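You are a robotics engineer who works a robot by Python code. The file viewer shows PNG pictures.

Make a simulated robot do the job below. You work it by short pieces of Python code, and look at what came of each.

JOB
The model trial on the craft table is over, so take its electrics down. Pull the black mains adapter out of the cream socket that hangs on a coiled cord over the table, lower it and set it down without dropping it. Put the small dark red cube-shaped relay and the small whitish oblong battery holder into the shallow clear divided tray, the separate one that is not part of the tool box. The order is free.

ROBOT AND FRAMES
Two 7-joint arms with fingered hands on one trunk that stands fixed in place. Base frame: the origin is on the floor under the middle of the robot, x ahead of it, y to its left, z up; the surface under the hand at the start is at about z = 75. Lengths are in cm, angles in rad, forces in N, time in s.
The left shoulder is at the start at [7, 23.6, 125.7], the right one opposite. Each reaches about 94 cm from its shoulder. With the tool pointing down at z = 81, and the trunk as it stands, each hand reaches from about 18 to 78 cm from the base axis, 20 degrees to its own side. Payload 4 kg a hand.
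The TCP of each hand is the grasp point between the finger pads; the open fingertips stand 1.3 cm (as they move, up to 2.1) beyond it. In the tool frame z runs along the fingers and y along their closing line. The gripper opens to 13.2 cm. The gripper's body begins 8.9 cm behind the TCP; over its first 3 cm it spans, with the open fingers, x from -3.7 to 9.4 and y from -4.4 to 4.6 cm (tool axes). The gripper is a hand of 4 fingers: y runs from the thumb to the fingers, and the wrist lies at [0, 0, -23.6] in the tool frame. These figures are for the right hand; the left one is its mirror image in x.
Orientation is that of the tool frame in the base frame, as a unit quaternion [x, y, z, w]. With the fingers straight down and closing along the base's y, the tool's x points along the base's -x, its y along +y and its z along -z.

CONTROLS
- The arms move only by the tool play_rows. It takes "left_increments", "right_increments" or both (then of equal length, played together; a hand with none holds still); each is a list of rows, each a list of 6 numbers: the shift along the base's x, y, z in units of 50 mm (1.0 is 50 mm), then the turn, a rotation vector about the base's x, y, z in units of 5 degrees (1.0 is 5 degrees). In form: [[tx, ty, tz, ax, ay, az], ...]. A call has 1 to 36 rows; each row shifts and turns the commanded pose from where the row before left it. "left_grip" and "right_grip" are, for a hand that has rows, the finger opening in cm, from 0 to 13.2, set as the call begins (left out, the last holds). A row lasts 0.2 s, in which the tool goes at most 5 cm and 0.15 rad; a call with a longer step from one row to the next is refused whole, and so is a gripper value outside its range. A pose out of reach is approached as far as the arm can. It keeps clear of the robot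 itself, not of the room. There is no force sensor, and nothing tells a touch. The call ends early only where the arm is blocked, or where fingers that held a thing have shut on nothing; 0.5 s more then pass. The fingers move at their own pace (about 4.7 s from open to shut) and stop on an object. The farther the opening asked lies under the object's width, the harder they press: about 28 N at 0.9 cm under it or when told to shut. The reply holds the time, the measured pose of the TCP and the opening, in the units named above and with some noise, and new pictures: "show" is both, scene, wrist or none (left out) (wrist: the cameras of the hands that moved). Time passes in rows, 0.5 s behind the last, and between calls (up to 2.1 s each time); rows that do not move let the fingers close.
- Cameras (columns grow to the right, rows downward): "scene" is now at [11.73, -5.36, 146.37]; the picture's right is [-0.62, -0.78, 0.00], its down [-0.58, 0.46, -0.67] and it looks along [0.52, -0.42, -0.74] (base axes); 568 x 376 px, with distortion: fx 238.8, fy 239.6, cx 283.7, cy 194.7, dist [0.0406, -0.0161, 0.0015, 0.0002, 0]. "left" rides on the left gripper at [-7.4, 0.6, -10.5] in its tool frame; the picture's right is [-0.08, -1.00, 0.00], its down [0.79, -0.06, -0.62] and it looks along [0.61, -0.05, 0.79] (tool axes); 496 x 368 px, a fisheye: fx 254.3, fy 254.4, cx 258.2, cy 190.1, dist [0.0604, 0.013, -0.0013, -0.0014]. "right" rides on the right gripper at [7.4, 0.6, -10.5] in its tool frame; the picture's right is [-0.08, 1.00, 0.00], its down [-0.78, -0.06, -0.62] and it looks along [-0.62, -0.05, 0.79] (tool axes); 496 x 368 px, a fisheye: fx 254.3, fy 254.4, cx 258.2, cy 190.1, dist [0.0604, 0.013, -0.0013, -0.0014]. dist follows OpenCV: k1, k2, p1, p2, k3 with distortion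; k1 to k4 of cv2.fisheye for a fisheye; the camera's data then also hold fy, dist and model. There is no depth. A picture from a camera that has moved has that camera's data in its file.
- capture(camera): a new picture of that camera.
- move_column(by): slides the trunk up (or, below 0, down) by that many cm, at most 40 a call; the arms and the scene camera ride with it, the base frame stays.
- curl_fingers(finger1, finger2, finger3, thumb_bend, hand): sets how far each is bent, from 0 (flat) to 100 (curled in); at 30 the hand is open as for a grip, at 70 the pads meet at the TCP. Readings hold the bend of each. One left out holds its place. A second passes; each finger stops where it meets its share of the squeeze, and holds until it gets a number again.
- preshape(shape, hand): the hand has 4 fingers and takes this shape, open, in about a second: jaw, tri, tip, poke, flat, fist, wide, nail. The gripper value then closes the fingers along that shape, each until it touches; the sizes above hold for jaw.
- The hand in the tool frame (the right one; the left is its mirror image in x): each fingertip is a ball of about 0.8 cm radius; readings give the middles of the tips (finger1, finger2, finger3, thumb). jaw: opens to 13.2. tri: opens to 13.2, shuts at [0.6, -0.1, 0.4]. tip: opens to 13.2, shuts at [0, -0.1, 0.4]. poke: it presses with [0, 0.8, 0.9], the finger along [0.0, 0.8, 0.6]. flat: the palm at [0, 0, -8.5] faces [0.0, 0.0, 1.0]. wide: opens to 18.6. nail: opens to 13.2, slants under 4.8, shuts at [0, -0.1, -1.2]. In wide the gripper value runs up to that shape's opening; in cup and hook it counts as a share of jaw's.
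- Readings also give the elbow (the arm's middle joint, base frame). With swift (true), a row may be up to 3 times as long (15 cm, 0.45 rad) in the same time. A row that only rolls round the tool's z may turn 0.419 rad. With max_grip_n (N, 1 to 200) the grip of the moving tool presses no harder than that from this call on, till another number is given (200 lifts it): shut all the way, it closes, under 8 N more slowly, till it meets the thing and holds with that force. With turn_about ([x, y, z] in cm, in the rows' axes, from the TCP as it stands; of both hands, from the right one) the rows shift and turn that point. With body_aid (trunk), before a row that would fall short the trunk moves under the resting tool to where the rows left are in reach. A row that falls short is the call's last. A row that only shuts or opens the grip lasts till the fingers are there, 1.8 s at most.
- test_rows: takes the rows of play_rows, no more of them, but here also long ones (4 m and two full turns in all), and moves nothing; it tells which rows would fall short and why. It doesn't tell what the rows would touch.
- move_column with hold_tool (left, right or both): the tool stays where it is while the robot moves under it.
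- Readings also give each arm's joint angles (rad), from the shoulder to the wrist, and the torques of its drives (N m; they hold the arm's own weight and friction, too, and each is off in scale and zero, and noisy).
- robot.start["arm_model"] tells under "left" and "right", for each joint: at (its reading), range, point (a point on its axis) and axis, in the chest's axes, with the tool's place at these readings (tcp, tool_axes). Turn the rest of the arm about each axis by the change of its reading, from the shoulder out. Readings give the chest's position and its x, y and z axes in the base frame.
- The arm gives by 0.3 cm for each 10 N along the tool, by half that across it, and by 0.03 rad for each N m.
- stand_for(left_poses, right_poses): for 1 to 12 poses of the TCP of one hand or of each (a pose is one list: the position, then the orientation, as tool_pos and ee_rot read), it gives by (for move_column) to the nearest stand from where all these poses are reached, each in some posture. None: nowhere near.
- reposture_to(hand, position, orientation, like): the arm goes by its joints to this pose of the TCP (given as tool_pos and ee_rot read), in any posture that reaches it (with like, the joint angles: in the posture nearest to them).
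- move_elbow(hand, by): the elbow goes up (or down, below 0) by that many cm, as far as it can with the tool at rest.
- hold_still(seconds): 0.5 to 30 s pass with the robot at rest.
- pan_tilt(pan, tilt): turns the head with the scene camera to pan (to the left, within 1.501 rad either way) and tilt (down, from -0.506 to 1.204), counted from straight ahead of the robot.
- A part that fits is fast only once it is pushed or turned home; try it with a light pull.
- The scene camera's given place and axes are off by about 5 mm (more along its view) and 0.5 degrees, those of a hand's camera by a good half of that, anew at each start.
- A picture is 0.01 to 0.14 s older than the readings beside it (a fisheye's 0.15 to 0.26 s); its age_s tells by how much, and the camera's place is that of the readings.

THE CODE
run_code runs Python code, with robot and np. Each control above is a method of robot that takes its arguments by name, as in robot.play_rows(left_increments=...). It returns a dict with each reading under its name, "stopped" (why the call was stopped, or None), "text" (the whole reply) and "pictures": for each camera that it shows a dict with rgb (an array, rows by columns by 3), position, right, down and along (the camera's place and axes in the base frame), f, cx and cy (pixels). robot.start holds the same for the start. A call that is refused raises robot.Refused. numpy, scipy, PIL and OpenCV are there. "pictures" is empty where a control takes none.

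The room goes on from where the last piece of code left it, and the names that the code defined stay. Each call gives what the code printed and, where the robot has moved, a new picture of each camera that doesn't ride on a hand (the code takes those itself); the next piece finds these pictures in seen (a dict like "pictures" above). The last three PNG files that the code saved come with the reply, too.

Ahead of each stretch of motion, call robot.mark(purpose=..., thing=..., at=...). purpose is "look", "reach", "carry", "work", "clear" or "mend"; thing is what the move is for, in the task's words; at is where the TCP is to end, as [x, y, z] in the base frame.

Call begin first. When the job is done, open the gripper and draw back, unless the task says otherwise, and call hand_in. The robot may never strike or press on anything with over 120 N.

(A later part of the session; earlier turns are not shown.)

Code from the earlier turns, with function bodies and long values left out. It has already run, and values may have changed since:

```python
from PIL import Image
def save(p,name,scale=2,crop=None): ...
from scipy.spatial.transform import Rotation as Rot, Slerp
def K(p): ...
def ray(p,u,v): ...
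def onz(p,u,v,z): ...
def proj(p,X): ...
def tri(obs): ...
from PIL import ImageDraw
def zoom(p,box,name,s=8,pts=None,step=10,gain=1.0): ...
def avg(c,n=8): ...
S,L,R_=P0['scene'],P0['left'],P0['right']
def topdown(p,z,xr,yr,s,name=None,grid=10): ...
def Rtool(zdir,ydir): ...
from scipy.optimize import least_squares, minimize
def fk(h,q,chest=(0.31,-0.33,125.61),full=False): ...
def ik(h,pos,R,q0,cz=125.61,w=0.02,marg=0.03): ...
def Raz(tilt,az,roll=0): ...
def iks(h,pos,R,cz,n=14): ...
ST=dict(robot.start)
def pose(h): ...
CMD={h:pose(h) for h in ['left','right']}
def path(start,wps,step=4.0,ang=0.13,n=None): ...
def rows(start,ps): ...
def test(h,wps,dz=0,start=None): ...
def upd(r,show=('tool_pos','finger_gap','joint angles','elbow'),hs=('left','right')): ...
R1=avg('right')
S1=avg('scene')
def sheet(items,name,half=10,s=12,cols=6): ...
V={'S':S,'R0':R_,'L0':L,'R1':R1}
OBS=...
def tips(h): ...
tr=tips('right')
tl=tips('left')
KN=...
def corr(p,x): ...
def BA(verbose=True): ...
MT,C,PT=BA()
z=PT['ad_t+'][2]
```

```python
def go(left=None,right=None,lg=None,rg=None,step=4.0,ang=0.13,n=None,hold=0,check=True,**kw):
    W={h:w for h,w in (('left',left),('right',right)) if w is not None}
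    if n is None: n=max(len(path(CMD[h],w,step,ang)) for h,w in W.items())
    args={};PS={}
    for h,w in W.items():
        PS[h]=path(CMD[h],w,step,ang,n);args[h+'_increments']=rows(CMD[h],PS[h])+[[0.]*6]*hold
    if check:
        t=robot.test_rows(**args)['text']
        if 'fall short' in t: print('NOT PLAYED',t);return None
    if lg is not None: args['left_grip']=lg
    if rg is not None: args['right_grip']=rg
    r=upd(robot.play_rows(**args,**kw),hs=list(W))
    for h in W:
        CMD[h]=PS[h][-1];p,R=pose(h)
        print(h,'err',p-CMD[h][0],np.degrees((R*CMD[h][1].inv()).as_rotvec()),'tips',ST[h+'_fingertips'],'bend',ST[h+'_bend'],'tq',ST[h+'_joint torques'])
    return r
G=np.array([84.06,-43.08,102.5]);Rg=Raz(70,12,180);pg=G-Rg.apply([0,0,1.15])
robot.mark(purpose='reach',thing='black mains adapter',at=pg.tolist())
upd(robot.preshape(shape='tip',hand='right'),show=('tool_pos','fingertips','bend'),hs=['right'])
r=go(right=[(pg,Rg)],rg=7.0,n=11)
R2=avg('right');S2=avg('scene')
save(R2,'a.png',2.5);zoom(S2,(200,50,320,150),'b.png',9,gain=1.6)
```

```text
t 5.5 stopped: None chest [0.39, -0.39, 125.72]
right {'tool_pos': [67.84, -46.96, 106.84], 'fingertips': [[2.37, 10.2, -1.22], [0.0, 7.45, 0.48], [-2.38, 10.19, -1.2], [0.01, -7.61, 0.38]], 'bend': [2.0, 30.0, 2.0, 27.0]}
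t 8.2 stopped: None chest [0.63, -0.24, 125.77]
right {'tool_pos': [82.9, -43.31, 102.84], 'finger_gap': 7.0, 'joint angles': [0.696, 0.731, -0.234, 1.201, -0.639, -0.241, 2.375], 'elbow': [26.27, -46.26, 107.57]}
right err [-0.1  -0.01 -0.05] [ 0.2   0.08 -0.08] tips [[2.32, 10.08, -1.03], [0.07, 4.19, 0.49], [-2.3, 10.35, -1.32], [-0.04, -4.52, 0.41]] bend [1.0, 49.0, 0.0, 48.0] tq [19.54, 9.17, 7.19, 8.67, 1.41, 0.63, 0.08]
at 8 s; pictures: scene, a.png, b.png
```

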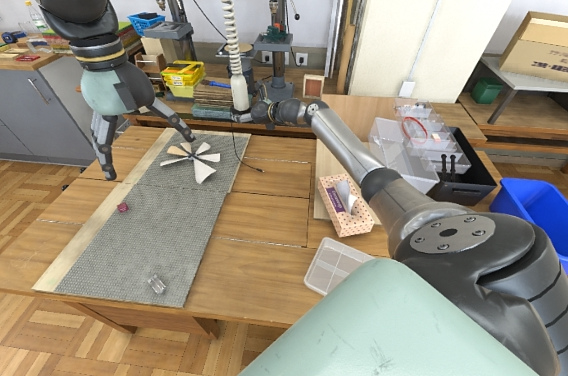

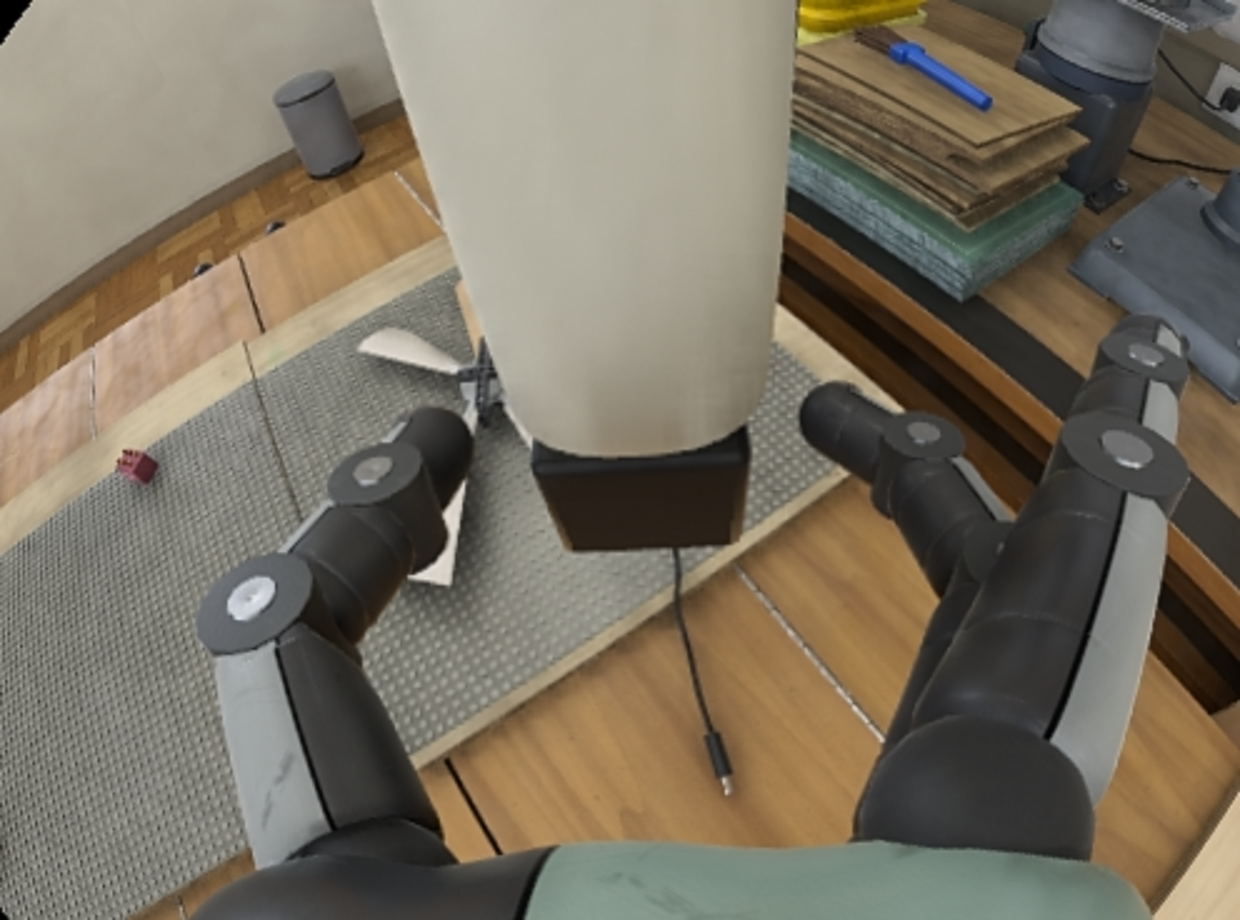

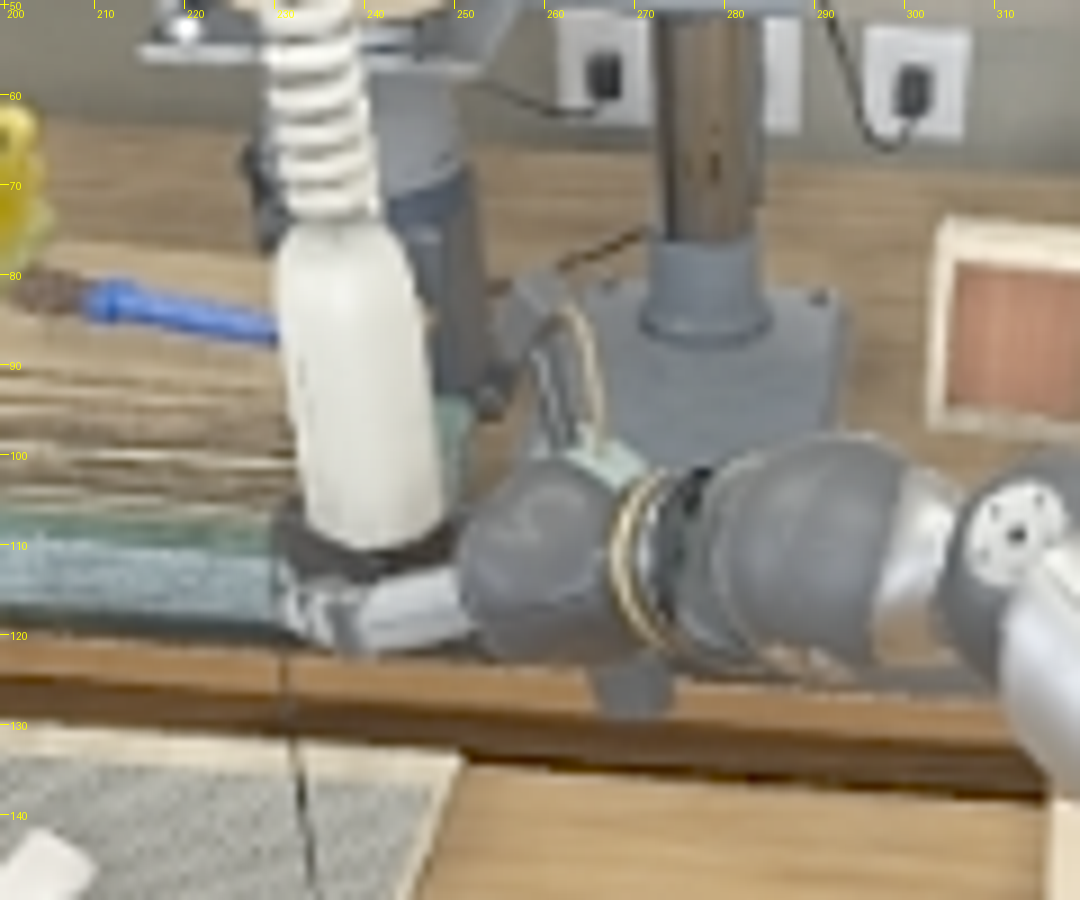

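```python
V['R2']=R2
OBS['lead']['R2']=(290.8,316.5);OBS['ad_b+']['R2']=(227.5,220);OBS['ad_b-']['R2']=(295.5,217.3);OBS['ad_t+']['R2']=(211.5,185.5);OBS['ad_t-']['R2']=(300,181.5);OBS['relay']['R2']=(54.5,186.3)
tr=tips('right');KN+=[('R2',tr[1],(333,166.5)),('R2',tr[3],(174,178))]
MT,C,PT=BA()
print(tr,proj(C['R2'],tr))
def intool(p,h,u,v,x):
    o,d=ray(p,u,v);P_,Rr=pose(h);o=Rr.inv().apply(o-P_);d=Rr.inv().apply(d);return o+d*(x-o[0])/d[0]
for n,u,v,x in [('th PIP',252,597,1.0),('th DIP',373,470,0.95),('f2 DIP',923,433,0.95),('f1 PIP',1127,450,3.3),('f1 DIP',1145,352,3.25)]:
    print(n,intool(C['R2'],'right',u/2.5-.5,v/2.5-.5,x))
# open jaw (from R1 picture, same mount)
for n,u,v,x in [('th PIP',266,590,1.0),('th DIP',276,478,0.95),('f1 PIP',1080,433,3.3),('f1 DIP',1035,326,3.25)]:
    print('open',n,intool(C['R2'],'right',u/2.5-.5,v/2.5-.5,x))
```

```text
S [ 0.19 -0.07 -0.72] [ 0.22 -0.13 -0.21]
R [ 0.23  0.08 -0.06] [0.02 0.29 0.08]
L [ 0.13 -0.05  0.04] [0.02 0.06 0.09]
lead [ 78.51 -46.94  75.47] {'S': [-0.2, 0.0], 'R0': [0.0, -0.1], 'R1': [-0.5, -0.1], 'R2': [0.5, 0.1]}
matfar [105.04 -57.72  76.42] {'S': [-0.2, 0.2], 'R0': [0.1, 0.8], 'R1': [0.1, 0.3]}
matnear [46.08  3.12 76.03] {'S': [-0.2, -0.0], 'R0': [0.1, -0.1], 'L0': [0.1, -0.1], 'R1': [-0.0, 0.1]}
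gap [ 38.92 -36.91  75.12] {'S': [-0.0, 0.2], 'R0': [-0.0, 0.1], 'L0': [0.0, 0.1]}
gap2 [ 54.52 -52.47  75.03] {'S': [-0.0, -0.1], 'R0': [-0.0, -0.0], 'L0': [-0.1, 0.0]}
matmid [ 75.85 -28.58  76.21] {'S': [0.1, 0.2], 'R0': [0.3, 0.3], 'R1': [0.1, 0.1]}
ad_b+ [ 81.21 -41.82 100.79] {'S': [-0.2, -0.3], 'R0': [-0.4, -0.1], 'R1': [0.8, 0.1], 'R2': [-0.4, -0.0]}
ad_b- [ 81.91 -45.56 100.81] {'S': [0.6, -0.3], 'R0': [-0.1, -0.3], 'R1': [-0.1, 0.0], 'R2': [-0.0, -0.1]}
ad_t+ [ 81.5  -41.57 103.85] {'S': [-1.5, 0.1], 'R0': [0.1, -0.0], 'R1': [-0.5, -0.4], 'R2': [0.3, 0.2]}
ad_t- [ 82.12 -45.57 104.04] {'S': [0.1, -0.6], 'R0': [-0.1, -0.3], 'R1': [0.2, -0.0], 'R2': [-0.1, -0.0]}
relay [92.17  6.26 77.77] {'S': [0.1, 0.3], 'R1': [0.1, -0.6], 'R2': [-0.1, 0.2]}
[[ 84.81 -53.22 105.34]
 [ 84.24 -47.31 102.72]
 [ 83.05 -53.85 101.09]
 [ 82.33 -38.81 102.68]] [[455.83 139.78]
 [334.02 166.06]
 [434.78 212.45]
 [173.95 179.17]]
th PIP [ 1.   -6.05 -4.83]
th DIP [ 0.95 -4.99 -1.59]
f2 DIP [ 0.95  5.26 -1.53]
f1 PIP [ 3.3   6.17 -5.4 ]
f1 DIP [ 3.25  8.43 -2.82]
open th PIP [ 1.   -5.85 -4.68]
open th DIP [ 0.95 -7.21 -1.61]
open f1 PIP [ 3.3   5.7  -5.01]
open f1 DIP [ 3.25  6.78 -1.89]
at 8 s; pictures: none, as the robot has not moved
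```

```python
pg=pg+Rg.apply([0,0,0.55])
robot.mark(purpose='reach',thing='black mains adapter',at=pg.tolist())
r=go(right=[(pg,Rg)],rg=0,n=1,hold=9)
R3=avg('right',3);save(R3,'a.png',2)
```

```text
t 10.7 stopped: None chest [0.61, -0.26, 125.77]
right {'tool_pos': [83.48, -43.21, 102.64], 'finger_gap': 3.54, 'joint angles': [0.71, 0.719, -0.243, 1.176, -0.632, -0.239, 2.361], 'elbow': [26.74, -45.7, 107.63]}
right err [-0.03 -0.01 -0.07] [ 0.26  0.09 -0.18] tips [[2.3, 8.78, -0.06], [0.02, 2.38, 0.43], [-2.3, 8.81, -0.08], [-0.08, -2.72, 0.3]] bend [16.0, 61.0, 16.0, 59.0] tq [20.36, 8.76, 7.14, 8.8, 1.35, 0.83, 0.06]
at 11 s; pictures: scene, a.png
```

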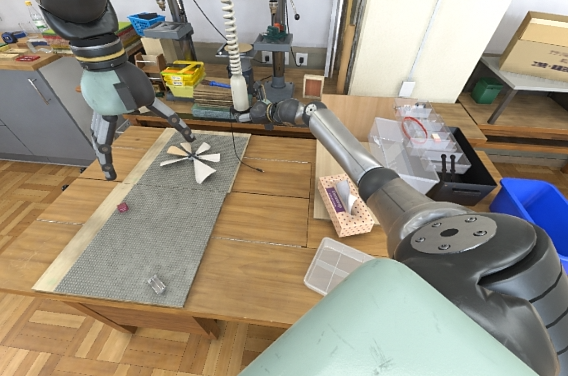

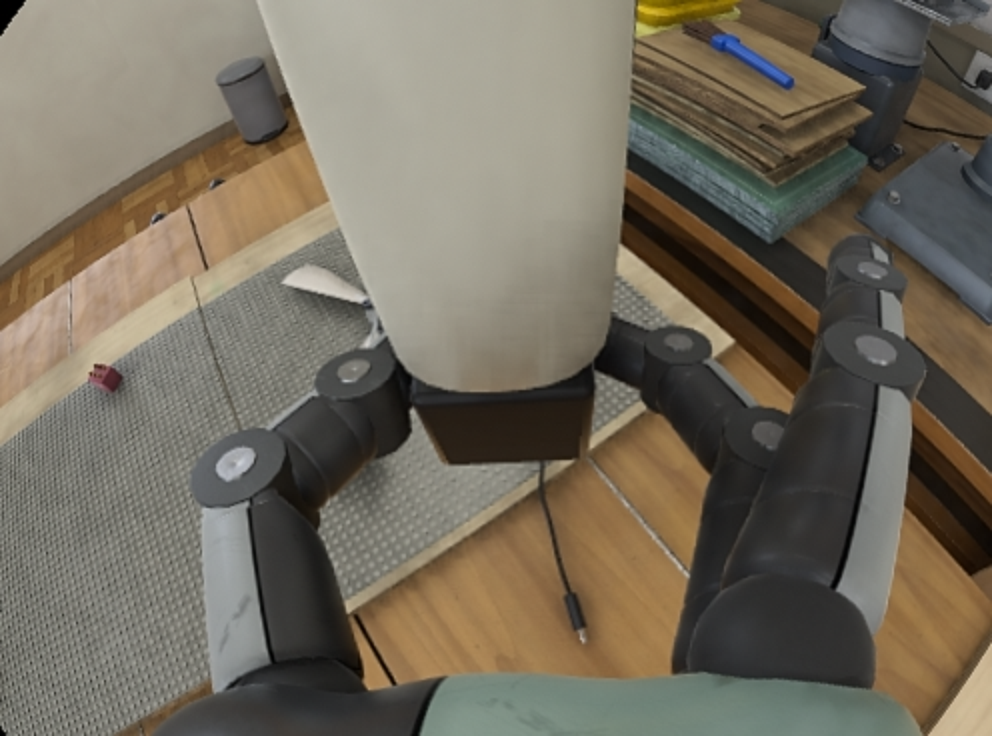

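```python
def two_link(base,dip,l1,l2,sg):
    d=np.array(dip)-base;D=min(np.linalg.norm(d),l1+l2-1e-6);a=(l1*l1-l2*l2+D*D)/(2*D);hh=np.sqrt(max(l1*l1-a*a,0));u=d/np.linalg.norm(d)
    return base+a*u+sg*hh*np.array([u[1],-u[0]])
def finger_pts(tip,thumb=False):
    x,y,z=tip
    if thumb:
        ya=-y;al=np.radians(np.interp(ya,[1,2.7,4.5,7.55],[38,26,13,-9]));pip=np.array([-np.interp(ya,[1,2.7,4.5,7.55],[5.2,5.8,6.05,5.85]),np.interp(ya,[1,2.7,4.5,7.55],[-3.7,-4.4,-4.8,-4.7])])
        dip=np.array([y-2.1*np.sin(al),z-2.1*np.cos(al)]);base=np.array([-3.2,-9.3])
    else:
        al=np.radians(np.interp(y,[0.8,2.4,4.2,7.4,8.8,10.2],[53,41,27,-14,-28,-42]));pip=np.array([np.interp(y,[0.8,2.4,4.2,7.4,10.2],[5.3,5.8,6.1,5.7,6.2]),np.interp(y,[0.8,2.4,4.2,7.4,10.2],[-3.6,-4.3,-4.8,-5,-5.4])])
        dip=np.array([y+2.3*np.sin(al),z-2.3*np.cos(al)]);base=np.array([3.2,-9.3])
    J=[np.array([y,z]),dip,pip,base];Rr=[.8,.98,1.1,1.2];o=[]
    for i in range(3):
        for f in np.linspace(0,1,5): o.append([x,*(J[i]*(1-f)+J[i+1]*f),Rr[i]*(1-f)+Rr[i+1]*f])
    return o
def hand_spheres(h,p,R,tp):
    o=[];lab=[]
    for i,t in enumerate(tp): a=finger_pts(t,i==3);o+=a;lab+=['f1','f2','f3','th'][i:i+1]*len(a)
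    m=1 if h=='right' else -1
    for x in(-1.4,1.4):
        for y in(-2,0,2.1):
            for z in(-11,-12.5): o.append([x,y,z,2.6]);lab.append('palm')
    for s,l in [([8.1*m,.6,-11.4,2.2],'cam'),([5*m,.6,-12,1.2],'cam'),([-5.3*m,0,-13.8,2.2],'box'),([0,0,-17,3.6],'wr'),([0,0,-23.6,4.2],'wr')]: o.append(s);lab.append(l)
    o=np.array(o);return p+R.apply(o[:,:3]),o[:,3],lab
def jaw(g): return [[-2.3,g/2+.65,.5],[0,g/2+.65,.5],[2.3,g/2+.65,.5],[0,-g/2-.95,.4]]
def clear(A,B):
    D=np.linalg.norm(A[0][:,None]-B[0][None],axis=2)-A[1][:,None]-B[1][None];i,j=np.unravel_index(D.argmin(),D.shape);return round(D[i,j],2),A[2][i],B[2][j]
SOCK=np.array([84.2,-43.05])
for rel in [70,80,90,100]:
  for zl in [109,110]:
    for tl_ in [90,80]:
        A=hand_spheres('right',*pose('right'),ST['right_fingertips'])
        Rl=Raz(tl_,12-rel)
        print(rel,zl,tl_,min(clear(A,hand_spheres('left',np.r_[SOCK,zl]-Rl.apply([0,0,b]),Rl,jaw(8))) for b in [0.3,2,4,6,9]))
u=np.array([7,23.5])-SOCK;u/=np.linalg.norm(u)
for az in [-40,-45,-50,-55]:
  for da in [-10,0,10]:
    uu=Rot.from_euler('z',da,degrees=True).apply(np.r_[u,0])[:2]
    ds=[16,15,14,13,12.5,12,11.5,11,10.5,10]
    w=[([62,-23,111],Raz(84,az))]+[(np.r_[SOCK+d*uu,109.7],Raz(84,az)) for d in ds]
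    print(az,da,test('left',w)[:110])
```

```text
70 109 90 (np.float64(-0.19), 'palm', 'th')
70 109 80 (np.float64(0.22), 'palm', 'th')
70 110 90 (np.float64(0.28), 'palm', 'th')
70 110 80 (np.float64(0.85), 'palm', 'th')
80 109 90 (np.float64(0.74), 'palm', 'th')
80 109 80 (np.float64(1.04), 'palm', 'th')
80 110 90 (np.float64(1.12), 'palm', 'th')
80 110 80 (np.float64(1.55), 'palm', 'th')
90 109 90 (np.float64(1.67), 'palm', 'th')
90 109 80 (np.float64(1.83), 'palm', 'th')
90 110 90 (np.float64(1.99), 'palm', 'th')
90 110 80 (np.float64(2.23), 'palm', 'th')
100 109 90 (np.float64(2.31), 'palm', 'th')
100 109 80 (np.float64(2.37), 'palm', 'th')
100 110 90 (np.float64(2.61), 'palm', 'th')
100 110 80 (np.float64(2.7), 'palm', 'th')
-40 -10 every row is in reach
-40 0 every row is in reach
-40 10 left hand would fall short: row 10, 11 (row 10: joint 2, 7 at its end (1 is at the shoulder); short by 0.3 cm 
-45 -10 every row is in reach
-45 0 every row is in reach
-45 10 left hand would fall short: row 11 (row 11: joint 2, 7 at its end (1 is at the shoulder); short by 0.5 cm and 
-50 -10 every row is in reach
-50 0 every row is in reach
-50 10 left hand would fall short: row 11 (row 11: joint 2, 7 at its end (1 is at the shoulder); short by 0.4 cm and 
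-55 -10 left hand would fall short: row 11 (row 11: joint 2, 7 at its end (1 is at the shoulder); short by 0.4 cm and 
-55 0 left hand would fall short: row 11 (row 11: joint 2, 7 at its end (1 is at the shoulder); short by 0.3 cm and 
-55 10 left hand would fall short: row 11 (row 11: joint 2, 7 at its end (1 is at the shoulder); short by 0.6 cm and
at 11 s; pictures: scene
```

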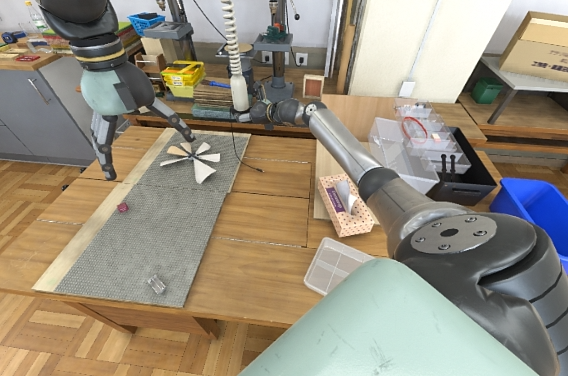

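```python
uu=Rot.from_euler('z',-5,degrees=True).apply(np.r_[u,0])[:2]
M=SOCK+13*uu
Tw=Rot.from_euler('z',17,degrees=True)
pr=np.r_[M,0]+Tw.apply(CMD['right'][0]-np.r_[SOCK,0])+[0,0,0.3];Rr_=Tw*CMD['right'][1]
Rl=Raz(84,-56);pl=np.r_[M,110.1];ppl=pl-Rl.apply([0,0,8])
wl=[(ppl,Rl)];wr=[(pr,Rr_)]
n=16
for (a,Ra),(b,Rb) in zip(path(CMD['left'],wl,n=n),path(CMD['right'],wr,n=n)):
    c=clear(hand_spheres('right',b,Rb,ST['right_fingertips']),hand_spheres('left',a,Ra,jaw(13)))
print(c,M,pr,ppl,test('left',[(ppl,Rl),(pl,Rl)]),test('right',[(pr,Rr_),(pr-[0,0,7],Rr_),([62,-36,77.5],Raz(55,25,180))]))
robot.mark(purpose='reach',thing='cream socket (left hand), brought toward it by the adapter',at=ppl.tolist())
r=go(left=wl,right=wr,lg=8.2,n=n)
L1=avg('left',4);R4=avg('right',4);S4=avg('scene',4)
save(L1,'a.png',2);save(R4,'b.png',2);zoom(S4,(130,30,320,170),'c.png',6,gain=1.5)
```

```text
(np.float64(2.76), 'palm', 'th') [ 75.13 -33.74] [ 74.51 -34.08 103.01] [ 70.68 -27.14 110.94] every row is in reach every row is in reach
t 15.3 stopped: None chest [0.43, -0.3, 125.57]
left {'tool_pos': [70.58, -26.99, 110.93], 'finger_gap': 8.18, 'joint angles': [1.792, -0.058, -2.339, 1.279, 0.428, -0.339, -2.655], 'elbow': [41.09, 19.47, 130.97]}
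right {'tool_pos': [74.4, -34.07, 103.11], 'finger_gap': 3.72, 'joint angles': [0.487, 0.819, -0.162, 1.55, -0.778, -0.145, 2.503], 'elbow': [20.84, -48.76, 105.91]}
left err [-0.1   0.15 -0.01] [ 0.11  0.   -0.11] tips [[-2.34, 4.85, 0.46], [0.01, 4.91, 0.37], [2.24, 4.93, 0.47], [0.03, -5.0, 0.41]] bend [45.0, 45.0, 45.0, 46.0] tq [21.99, 1.69, 7.03, -4.7, 1.61, -0.26, -0.2]
right err [-0.11  0.01  0.1 ] [ 0.51  0.4  -2.04] tips [[2.28, 7.72, 0.36], [-0.04, 2.33, 0.27], [-2.29, 7.77, 0.44], [-0.03, -2.91, 0.43]] bend [27.0, 62.0, 26.0, 59.0] tq [15.71, 9.25, 6.8, 8.63, 0.63, 1.43, -0.52]
at 15 s; pictures: scene, a.png, b.png, c.png
```

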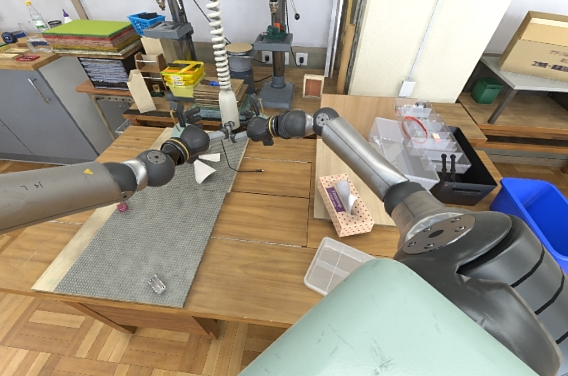

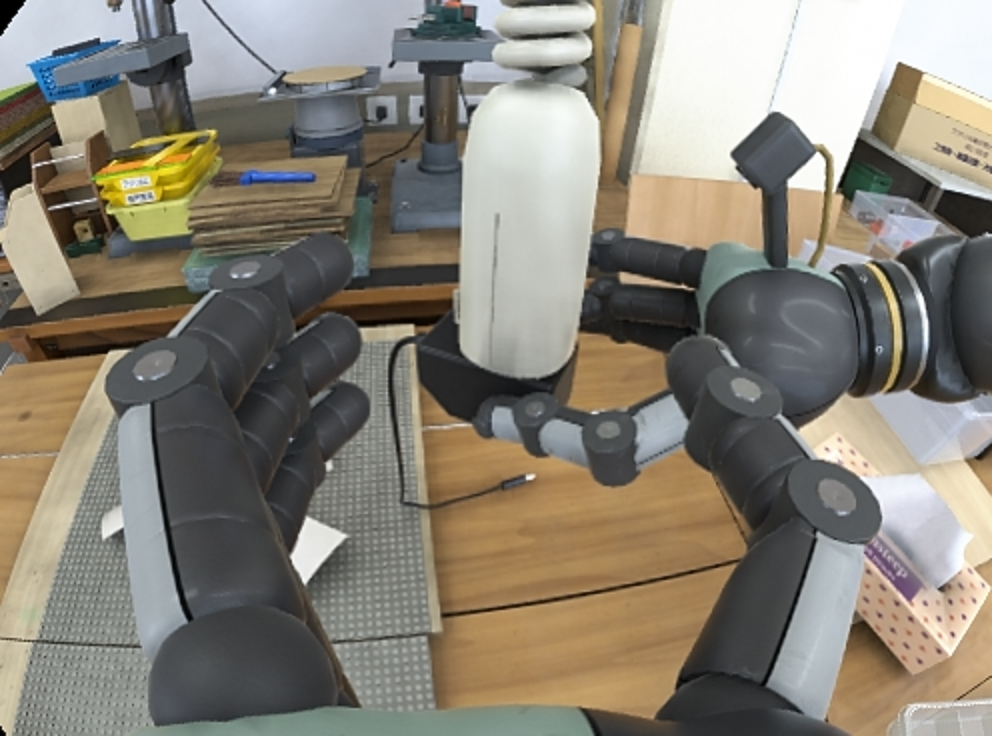

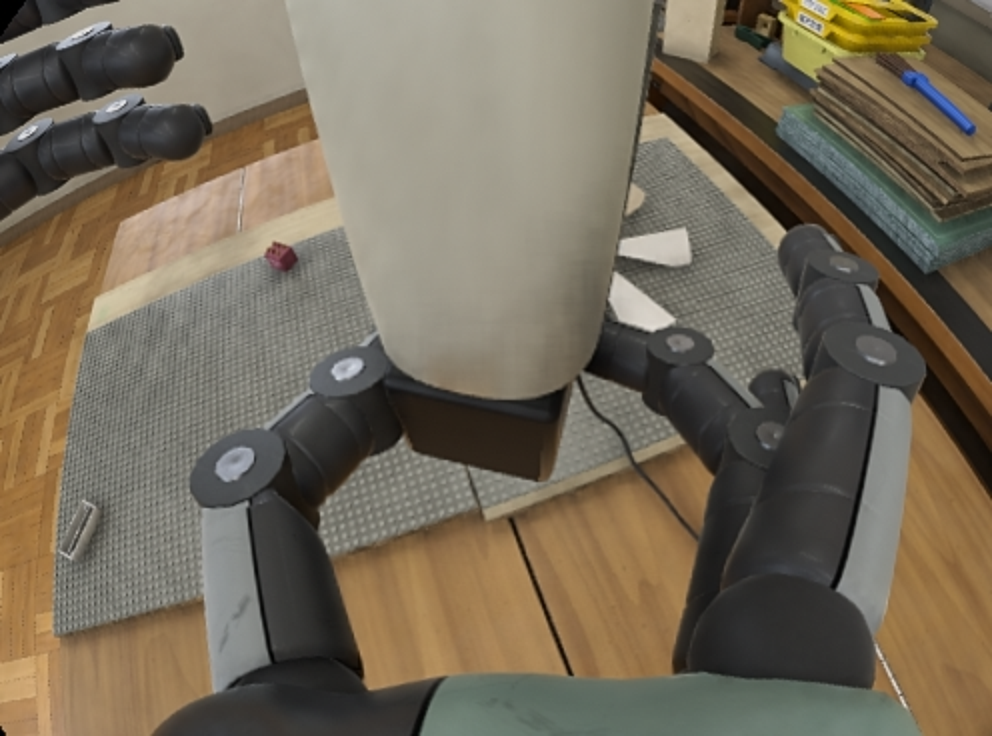

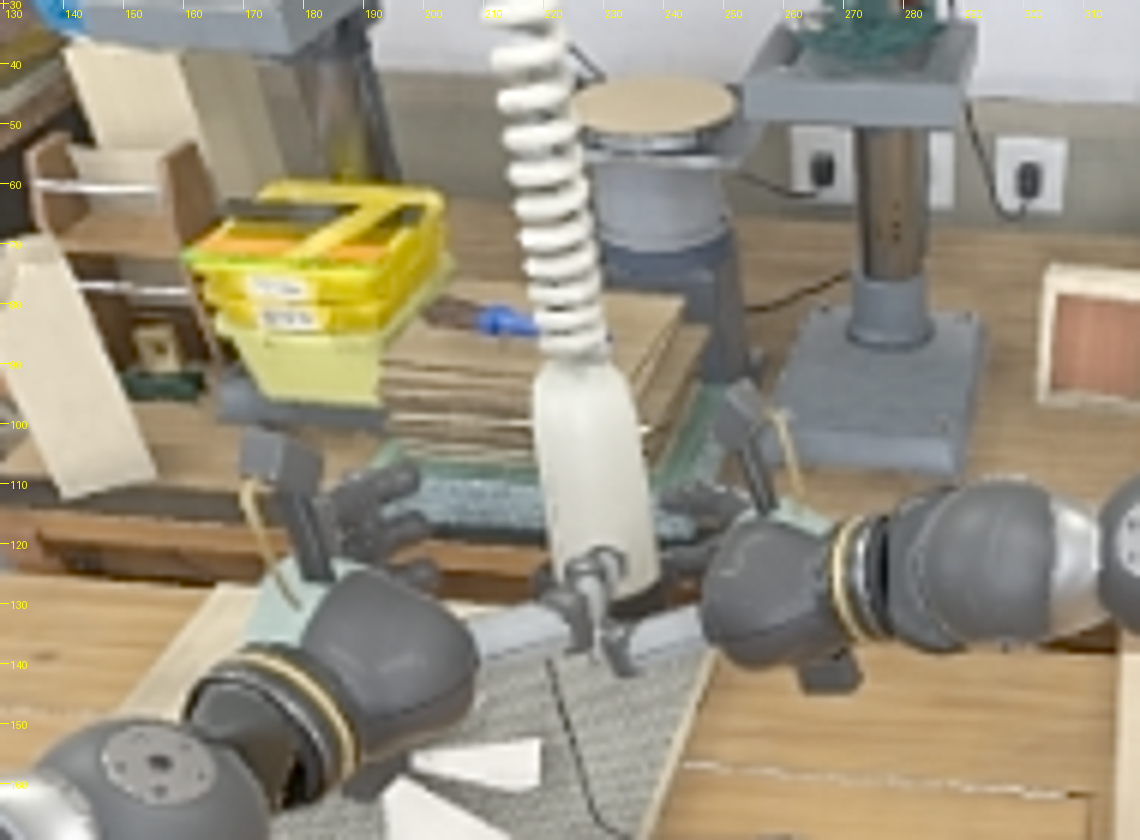

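```python
cL1,cR4,cS4=corr(L1,MT['L']),corr(R4,MT['R']),corr(S4,MT['S'])
ob=[(cL1,265.3,85),(cL1,259.1,165),(cS4,216,30),(cS4,226.7,100),(cS4,229.4,120),(cR4,235.7,10),(cR4,243.7,150)]
def f(x):
    a=np.r_[x[:2],104.3];d=np.r_[x[2:4],1.];o=[]
    for p,u_,v in ob:
        oo,dd=ray(p,u_,v);nn=np.cross(d,dd);o.append((a-oo)@nn/np.linalg.norm(nn))
    return o
s=least_squares(f,[*M,0,0]);print(s.x[:2],s.x[2:]*100,s.fun,(SOCK-s.x[:2])/s.x[2:])
SA=np.r_[s.x[:2],104.3];SD=np.r_[s.x[2:],1.];SD/=np.linalg.norm(SD)
pts=np.array([SA+SD*t+2.6*np.array([np.cos(.21),np.sin(.21),0]) for t in range(0,11)])
zoom(L1,(190,30,310,250),'a.png',5,pts=proj(cL1,pts),gain=1.5)
zoom(L1,(205,125,255,190),'b.png',14,gain=1.3)
```

```text
[ 74.29 -33.69] [ 5.67 -6.05] [ 0.07  0.07 -0.01 -0.03 -0.13  0.06  0.03] [174.84 154.57]
at 15 s; pictures: a.png, b.png
```

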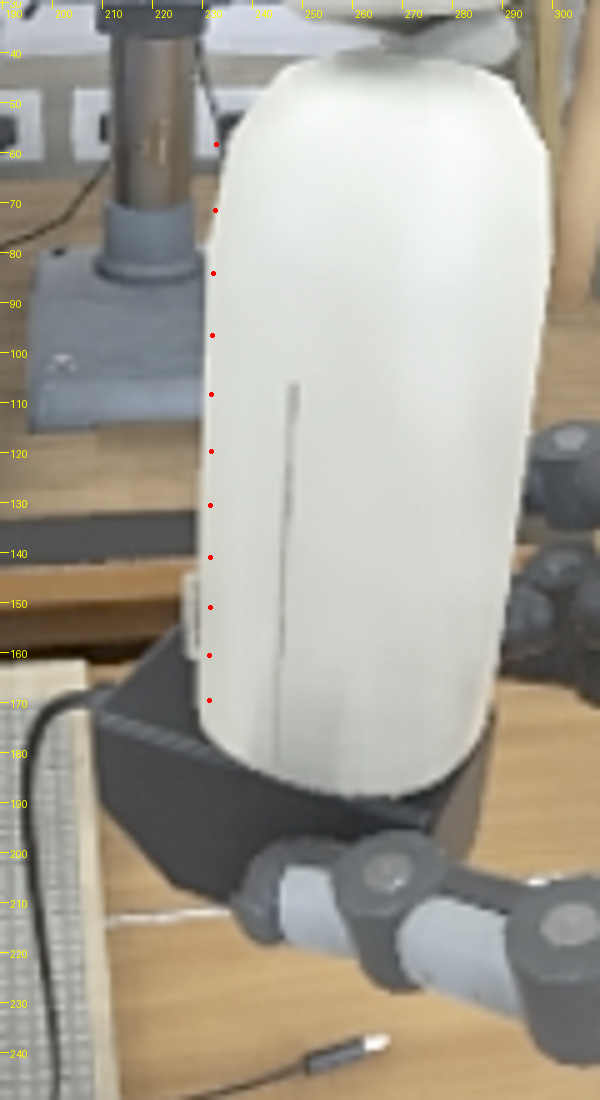

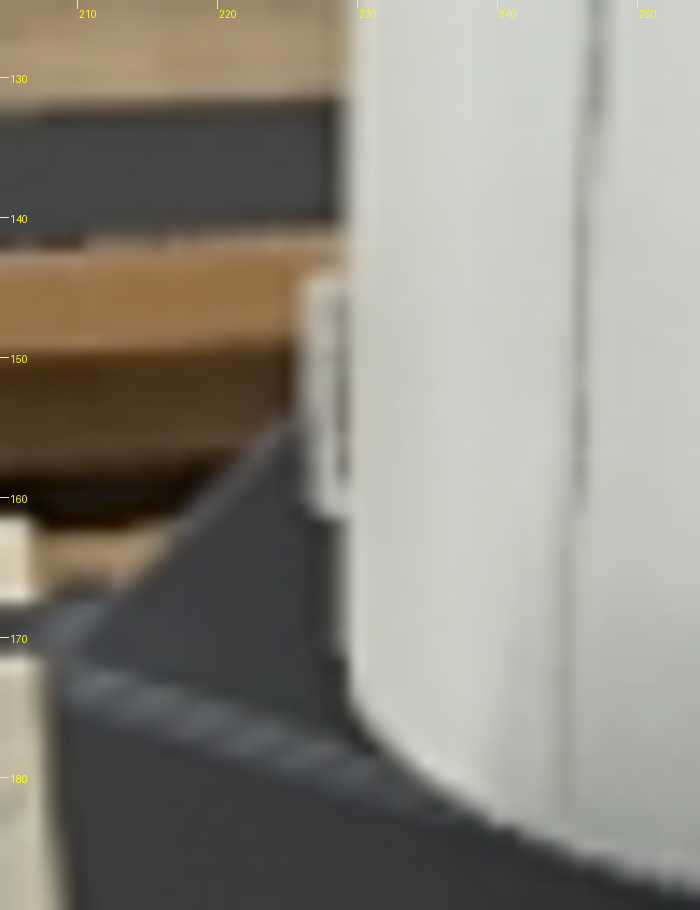

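```python
SOCK=np.array([83.9,-43.1])
Tt=Rot.from_rotvec(np.cross([0,0,1],SD))
Rr2=Tt*Raz(70,12,180);pr2=CMD['right'][0]+CMD['right'][1].apply([0,-.15,.35])-Rr2.apply([0,-.15,.35])
for az in [-60,-64,-68,-72]:
    Rl=Tt*Raz(88,az);pl=SA+SD*5.7+Rl.apply([0,.1,-.3])
    ul=np.r_[SOCK-SA[:2],0];dd=np.linalg.norm(ul);ul/=dd
    cl=[clear(hand_spheres('right',b,Rb,ST['right_fingertips']),hand_spheres('left',a,Ra,jaw(7.4))) for (a,Ra),(b,Rb) in zip(path(CMD['left'],[(pl,Rl)],n=7),path(CMD['right'],[(pr2,Rr2)],n=7))]
    print(az,dd,pl,min(cl),test('left',[(pl+ul*k,Rl) for k in [0,1,2,3,4]])[:100])
```

```text
-60 13.444080281140227 [ 74.55 -33.73 110.01] (np.float64(-0.16), 'palm', 'th') left hand would fall short: row 5 (row 5: joint 2, 7 at its end (1 is at the shoulder); short by 1.1
-64 13.444080281140227 [ 74.58 -33.73 110.01] (np.float64(0.23), 'palm', 'th') left hand would fall short: row 4, 5 (row 4: joint 2, 7 at its end (1 is at the shoulder); short by 
-68 13.444080281140227 [ 74.6  -33.72 110.01] (np.float64(0.6), 'palm', 'th') left hand would fall short: row 3, 4, 5 (row 3: joint 2, 7 at its end (1 is at the shoulder); short 
-72 13.444080281140227 [ 74.62 -33.72 110.01] (np.float64(0.97), 'palm', 'th') left hand would fall short: row 2, 3, 4, 5 (row 2: joint 2, 7 at its end (1 is at the shoulder); sho
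at 15 s; pictures: scene
```

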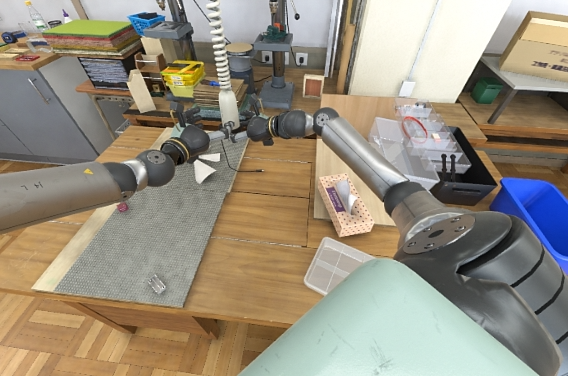

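```python
Rl=Tt*Raz(88,-70);pl=SA+SD*5.7+Rl.apply([0,.1,-.3])
robot.mark(purpose='reach',thing='cream socket',at=pl.tolist())
r=go(left=[(pl,Rl)],right=[(pr2,Rr2)],lg=7.4,n=8)
L2=avg('left',3);R5=avg('right',3)
save(L2,'a.png',2);save(R5,'b.png',2)
```

```text
t 17.6 stopped: None chest [0.44, -0.27, 125.59]
left {'tool_pos': [74.67, -33.62, 109.87], 'finger_gap': 7.38, 'joint angles': [1.405, -0.379, -2.201, 0.278, 0.45, 0.436, -2.621], 'elbow': [37.5, 8.02, 118.92]}
right {'tool_pos': [74.28, -33.8, 103.28], 'finger_gap': 3.45, 'joint angles': [0.421, 0.778, -0.164, 1.724, -0.651, -0.485, 2.655], 'elbow': [19.69, -47.61, 104.11]}
left err [ 0.06  0.1  -0.14] [-0.06  0.11 -0.29] tips [[-2.28, 4.39, 0.5], [0.07, 4.34, 0.55], [2.29, 4.37, 0.41], [-0.01, -4.56, 0.35]] bend [48.0, 48.0, 48.0, 48.0] tq [23.01, -1.97, 2.5, -4.24, 1.65, -0.34, -0.26]
right err [-0.16  0.21  0.27] [-0.99 -0.43  0.31] tips [[2.28, 7.72, 0.36], [0.03, 2.66, 0.5], [-2.29, 7.77, 0.44], [-0.01, -2.54, 0.21]] bend [27.0, 59.0, 26.0, 59.0] tq [15.41, 8.8, 8.13, 6.46, 1.41, 0.52, 0.66]
at 18 s; pictures: scene, a.png, b.png
```

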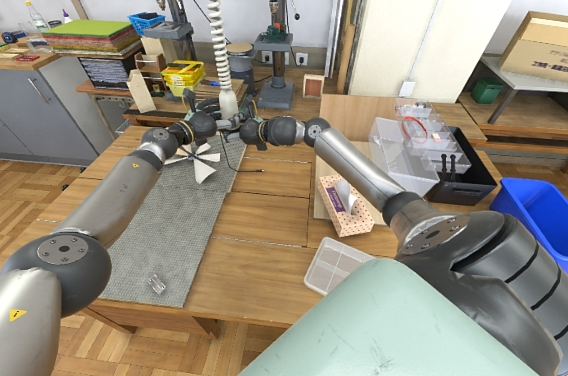

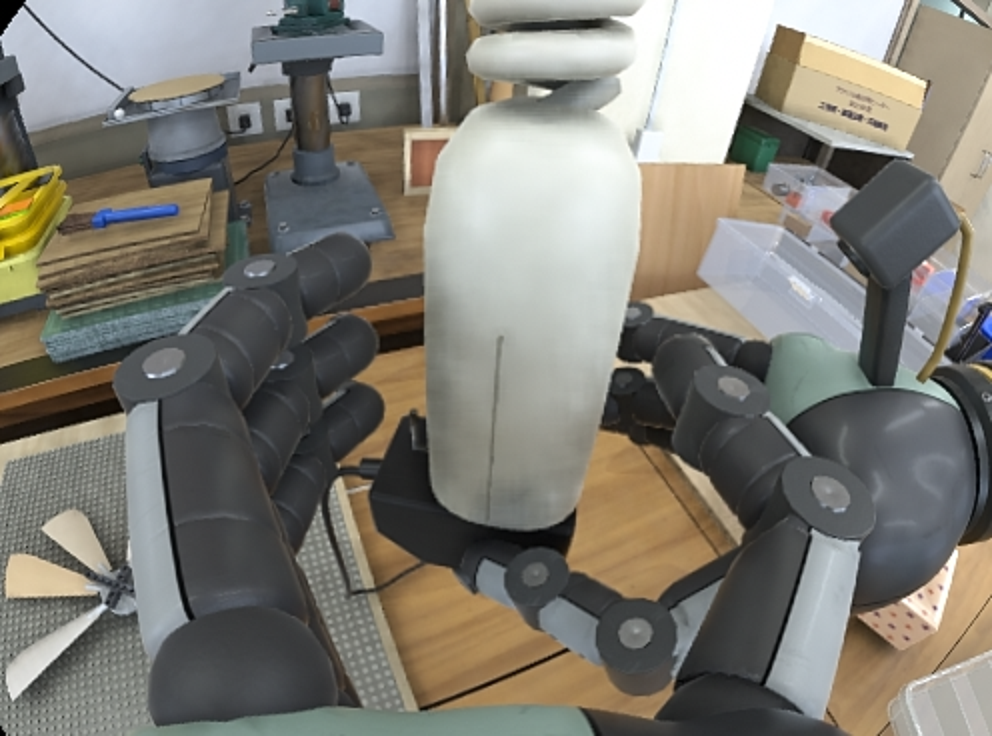

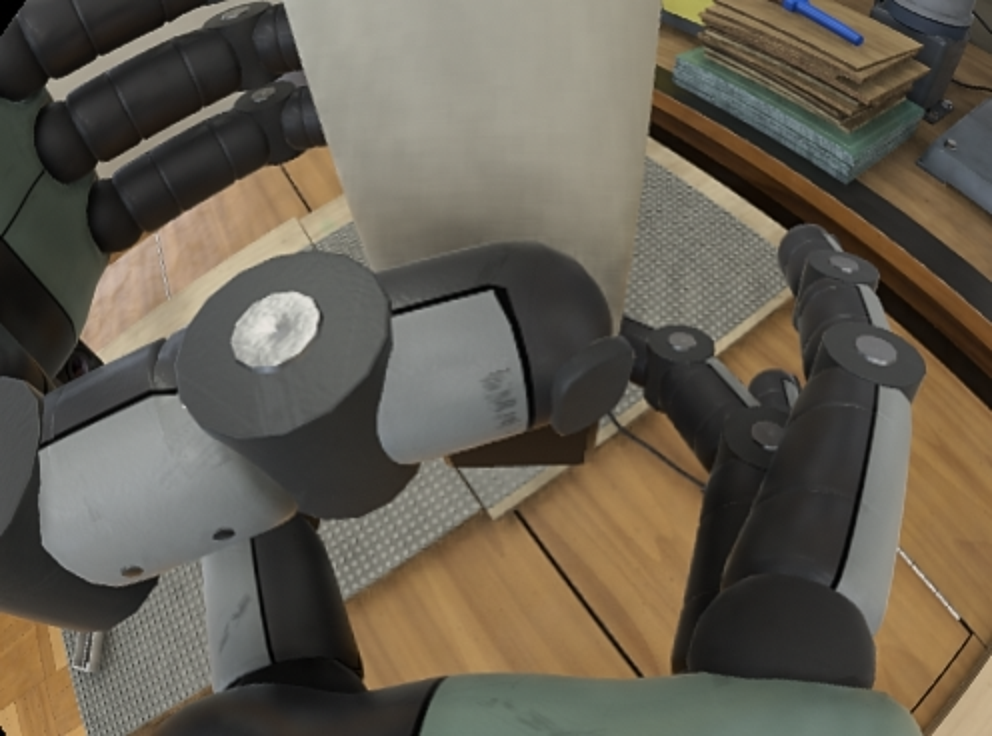

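```python
r=go(left=[CMD['left']],lg=0,n=1,hold=5)
L3=avg('left',3)
save(L3,'a.png',2)
for k in range(0,9): print(k,clear(hand_spheres('right',pr2-SD*k,Rr2,ST['right_fingertips']),hand_spheres('left',*pose('left'),ST['left_fingertips'])))
print(ST['right_finger_gap'],ST['right_tool_pos'],ST['right_joint torques'])
```

```text
t 20.5 stopped: None chest [0.43, -0.31, 125.58]
left {'tool_pos': [74.72, -33.73, 109.88], 'finger_gap': 4.07, 'joint angles': [1.405, -0.38, -2.199, 0.276, 0.449, 0.436, -2.623], 'elbow': [37.5, 8.02, 118.92]}
left err [ 0.11 -0.01 -0.13] [-0.03 -0.01 -0.18] tips [[-2.29, 2.71, 0.5], [0.04, 2.66, 0.47], [2.28, 2.82, 0.5], [-0.06, -3.03, 0.37]] bend [59.0, 58.0, 58.0, 57.0] tq [23.22, -2.57, 3.2, -4.57, 1.8, -0.1, -0.26]
0 (np.float64(0.95), 'palm', 'th')
1 (np.float64(1.45), 'palm', 'th')
2 (np.float64(1.92), 'cam', 'th')
3 (np.float64(1.51), 'cam', 'th')
4 (np.float64(1.29), 'cam', 'th')
5 (np.float64(1.29), 'cam', 'th')
6 (np.float64(1.5), 'cam', 'th')
7 (np.float64(1.9), 'cam', 'th')
8 (np.float64(2.45), 'cam', 'th')
3.45 [74.28, -33.85, 103.26] [15.32, 9.5, 8.5, 6.2, 1.81, 0.17, 0.66]
at 21 s; pictures: scene, a.png
```

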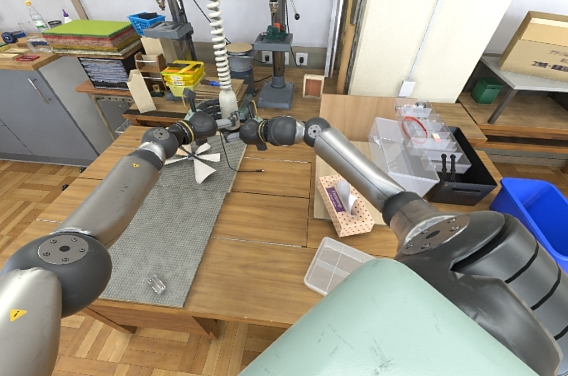

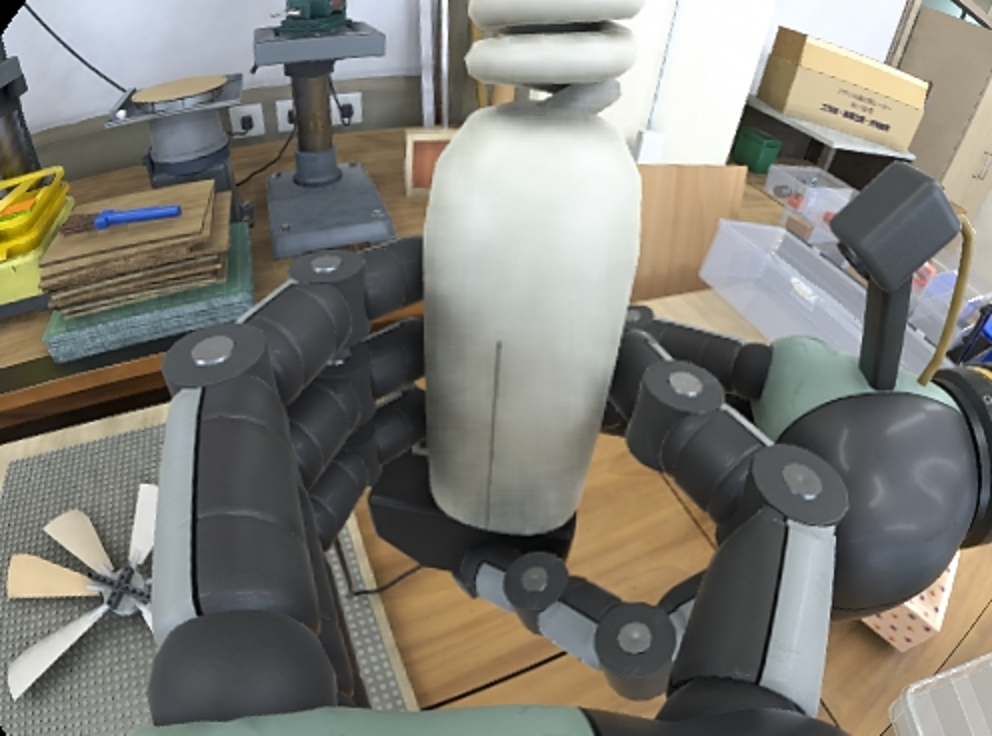

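```python
pp=pr2-SD*3.5
robot.mark(purpose='work',thing='black mains adapter',at=pp.tolist())
r=go(right=[(pp,Rr2)],n=8)
print(ST['left_tool_pos'],ST['left_finger_gap'],ST['left_joint torques'])
L4=avg('left',3);R6=avg('right',3);S6=avg('scene',3)
save(L4,'a.png',2);save(R6,'b.png',2);zoom(S6,(170,70,290,180),'c.png',8,gain=1.5)
```

```text
t 23.2 stopped: None chest [0.43, -0.32, 125.58]
right {'tool_pos': [74.29, -33.55, 99.53], 'finger_gap': 3.47, 'joint angles': [0.368, 0.745, -0.175, 1.689, -0.574, -0.459, 2.595], 'elbow': [19.1, -46.55, 102.74]}
right err [0.04 0.25 0.01] [ 0.04  0.1  -0.06] tips [[2.28, 7.72, 0.36], [-0.03, 2.48, 0.51], [-2.29, 7.77, 0.44], [0.0, -2.63, 0.25]] bend [27.0, 60.0, 26.0, 59.0] tq [16.36, 8.82, 8.03, 8.03, 1.48, 0.75, 0.05]
[74.73, -33.71, 109.9] 4.07 [22.97, -2.87, 2.96, -4.0, 1.33, -0.13, -0.19]
at 23 s; pictures: scene, a.png, b.png, c.png
```

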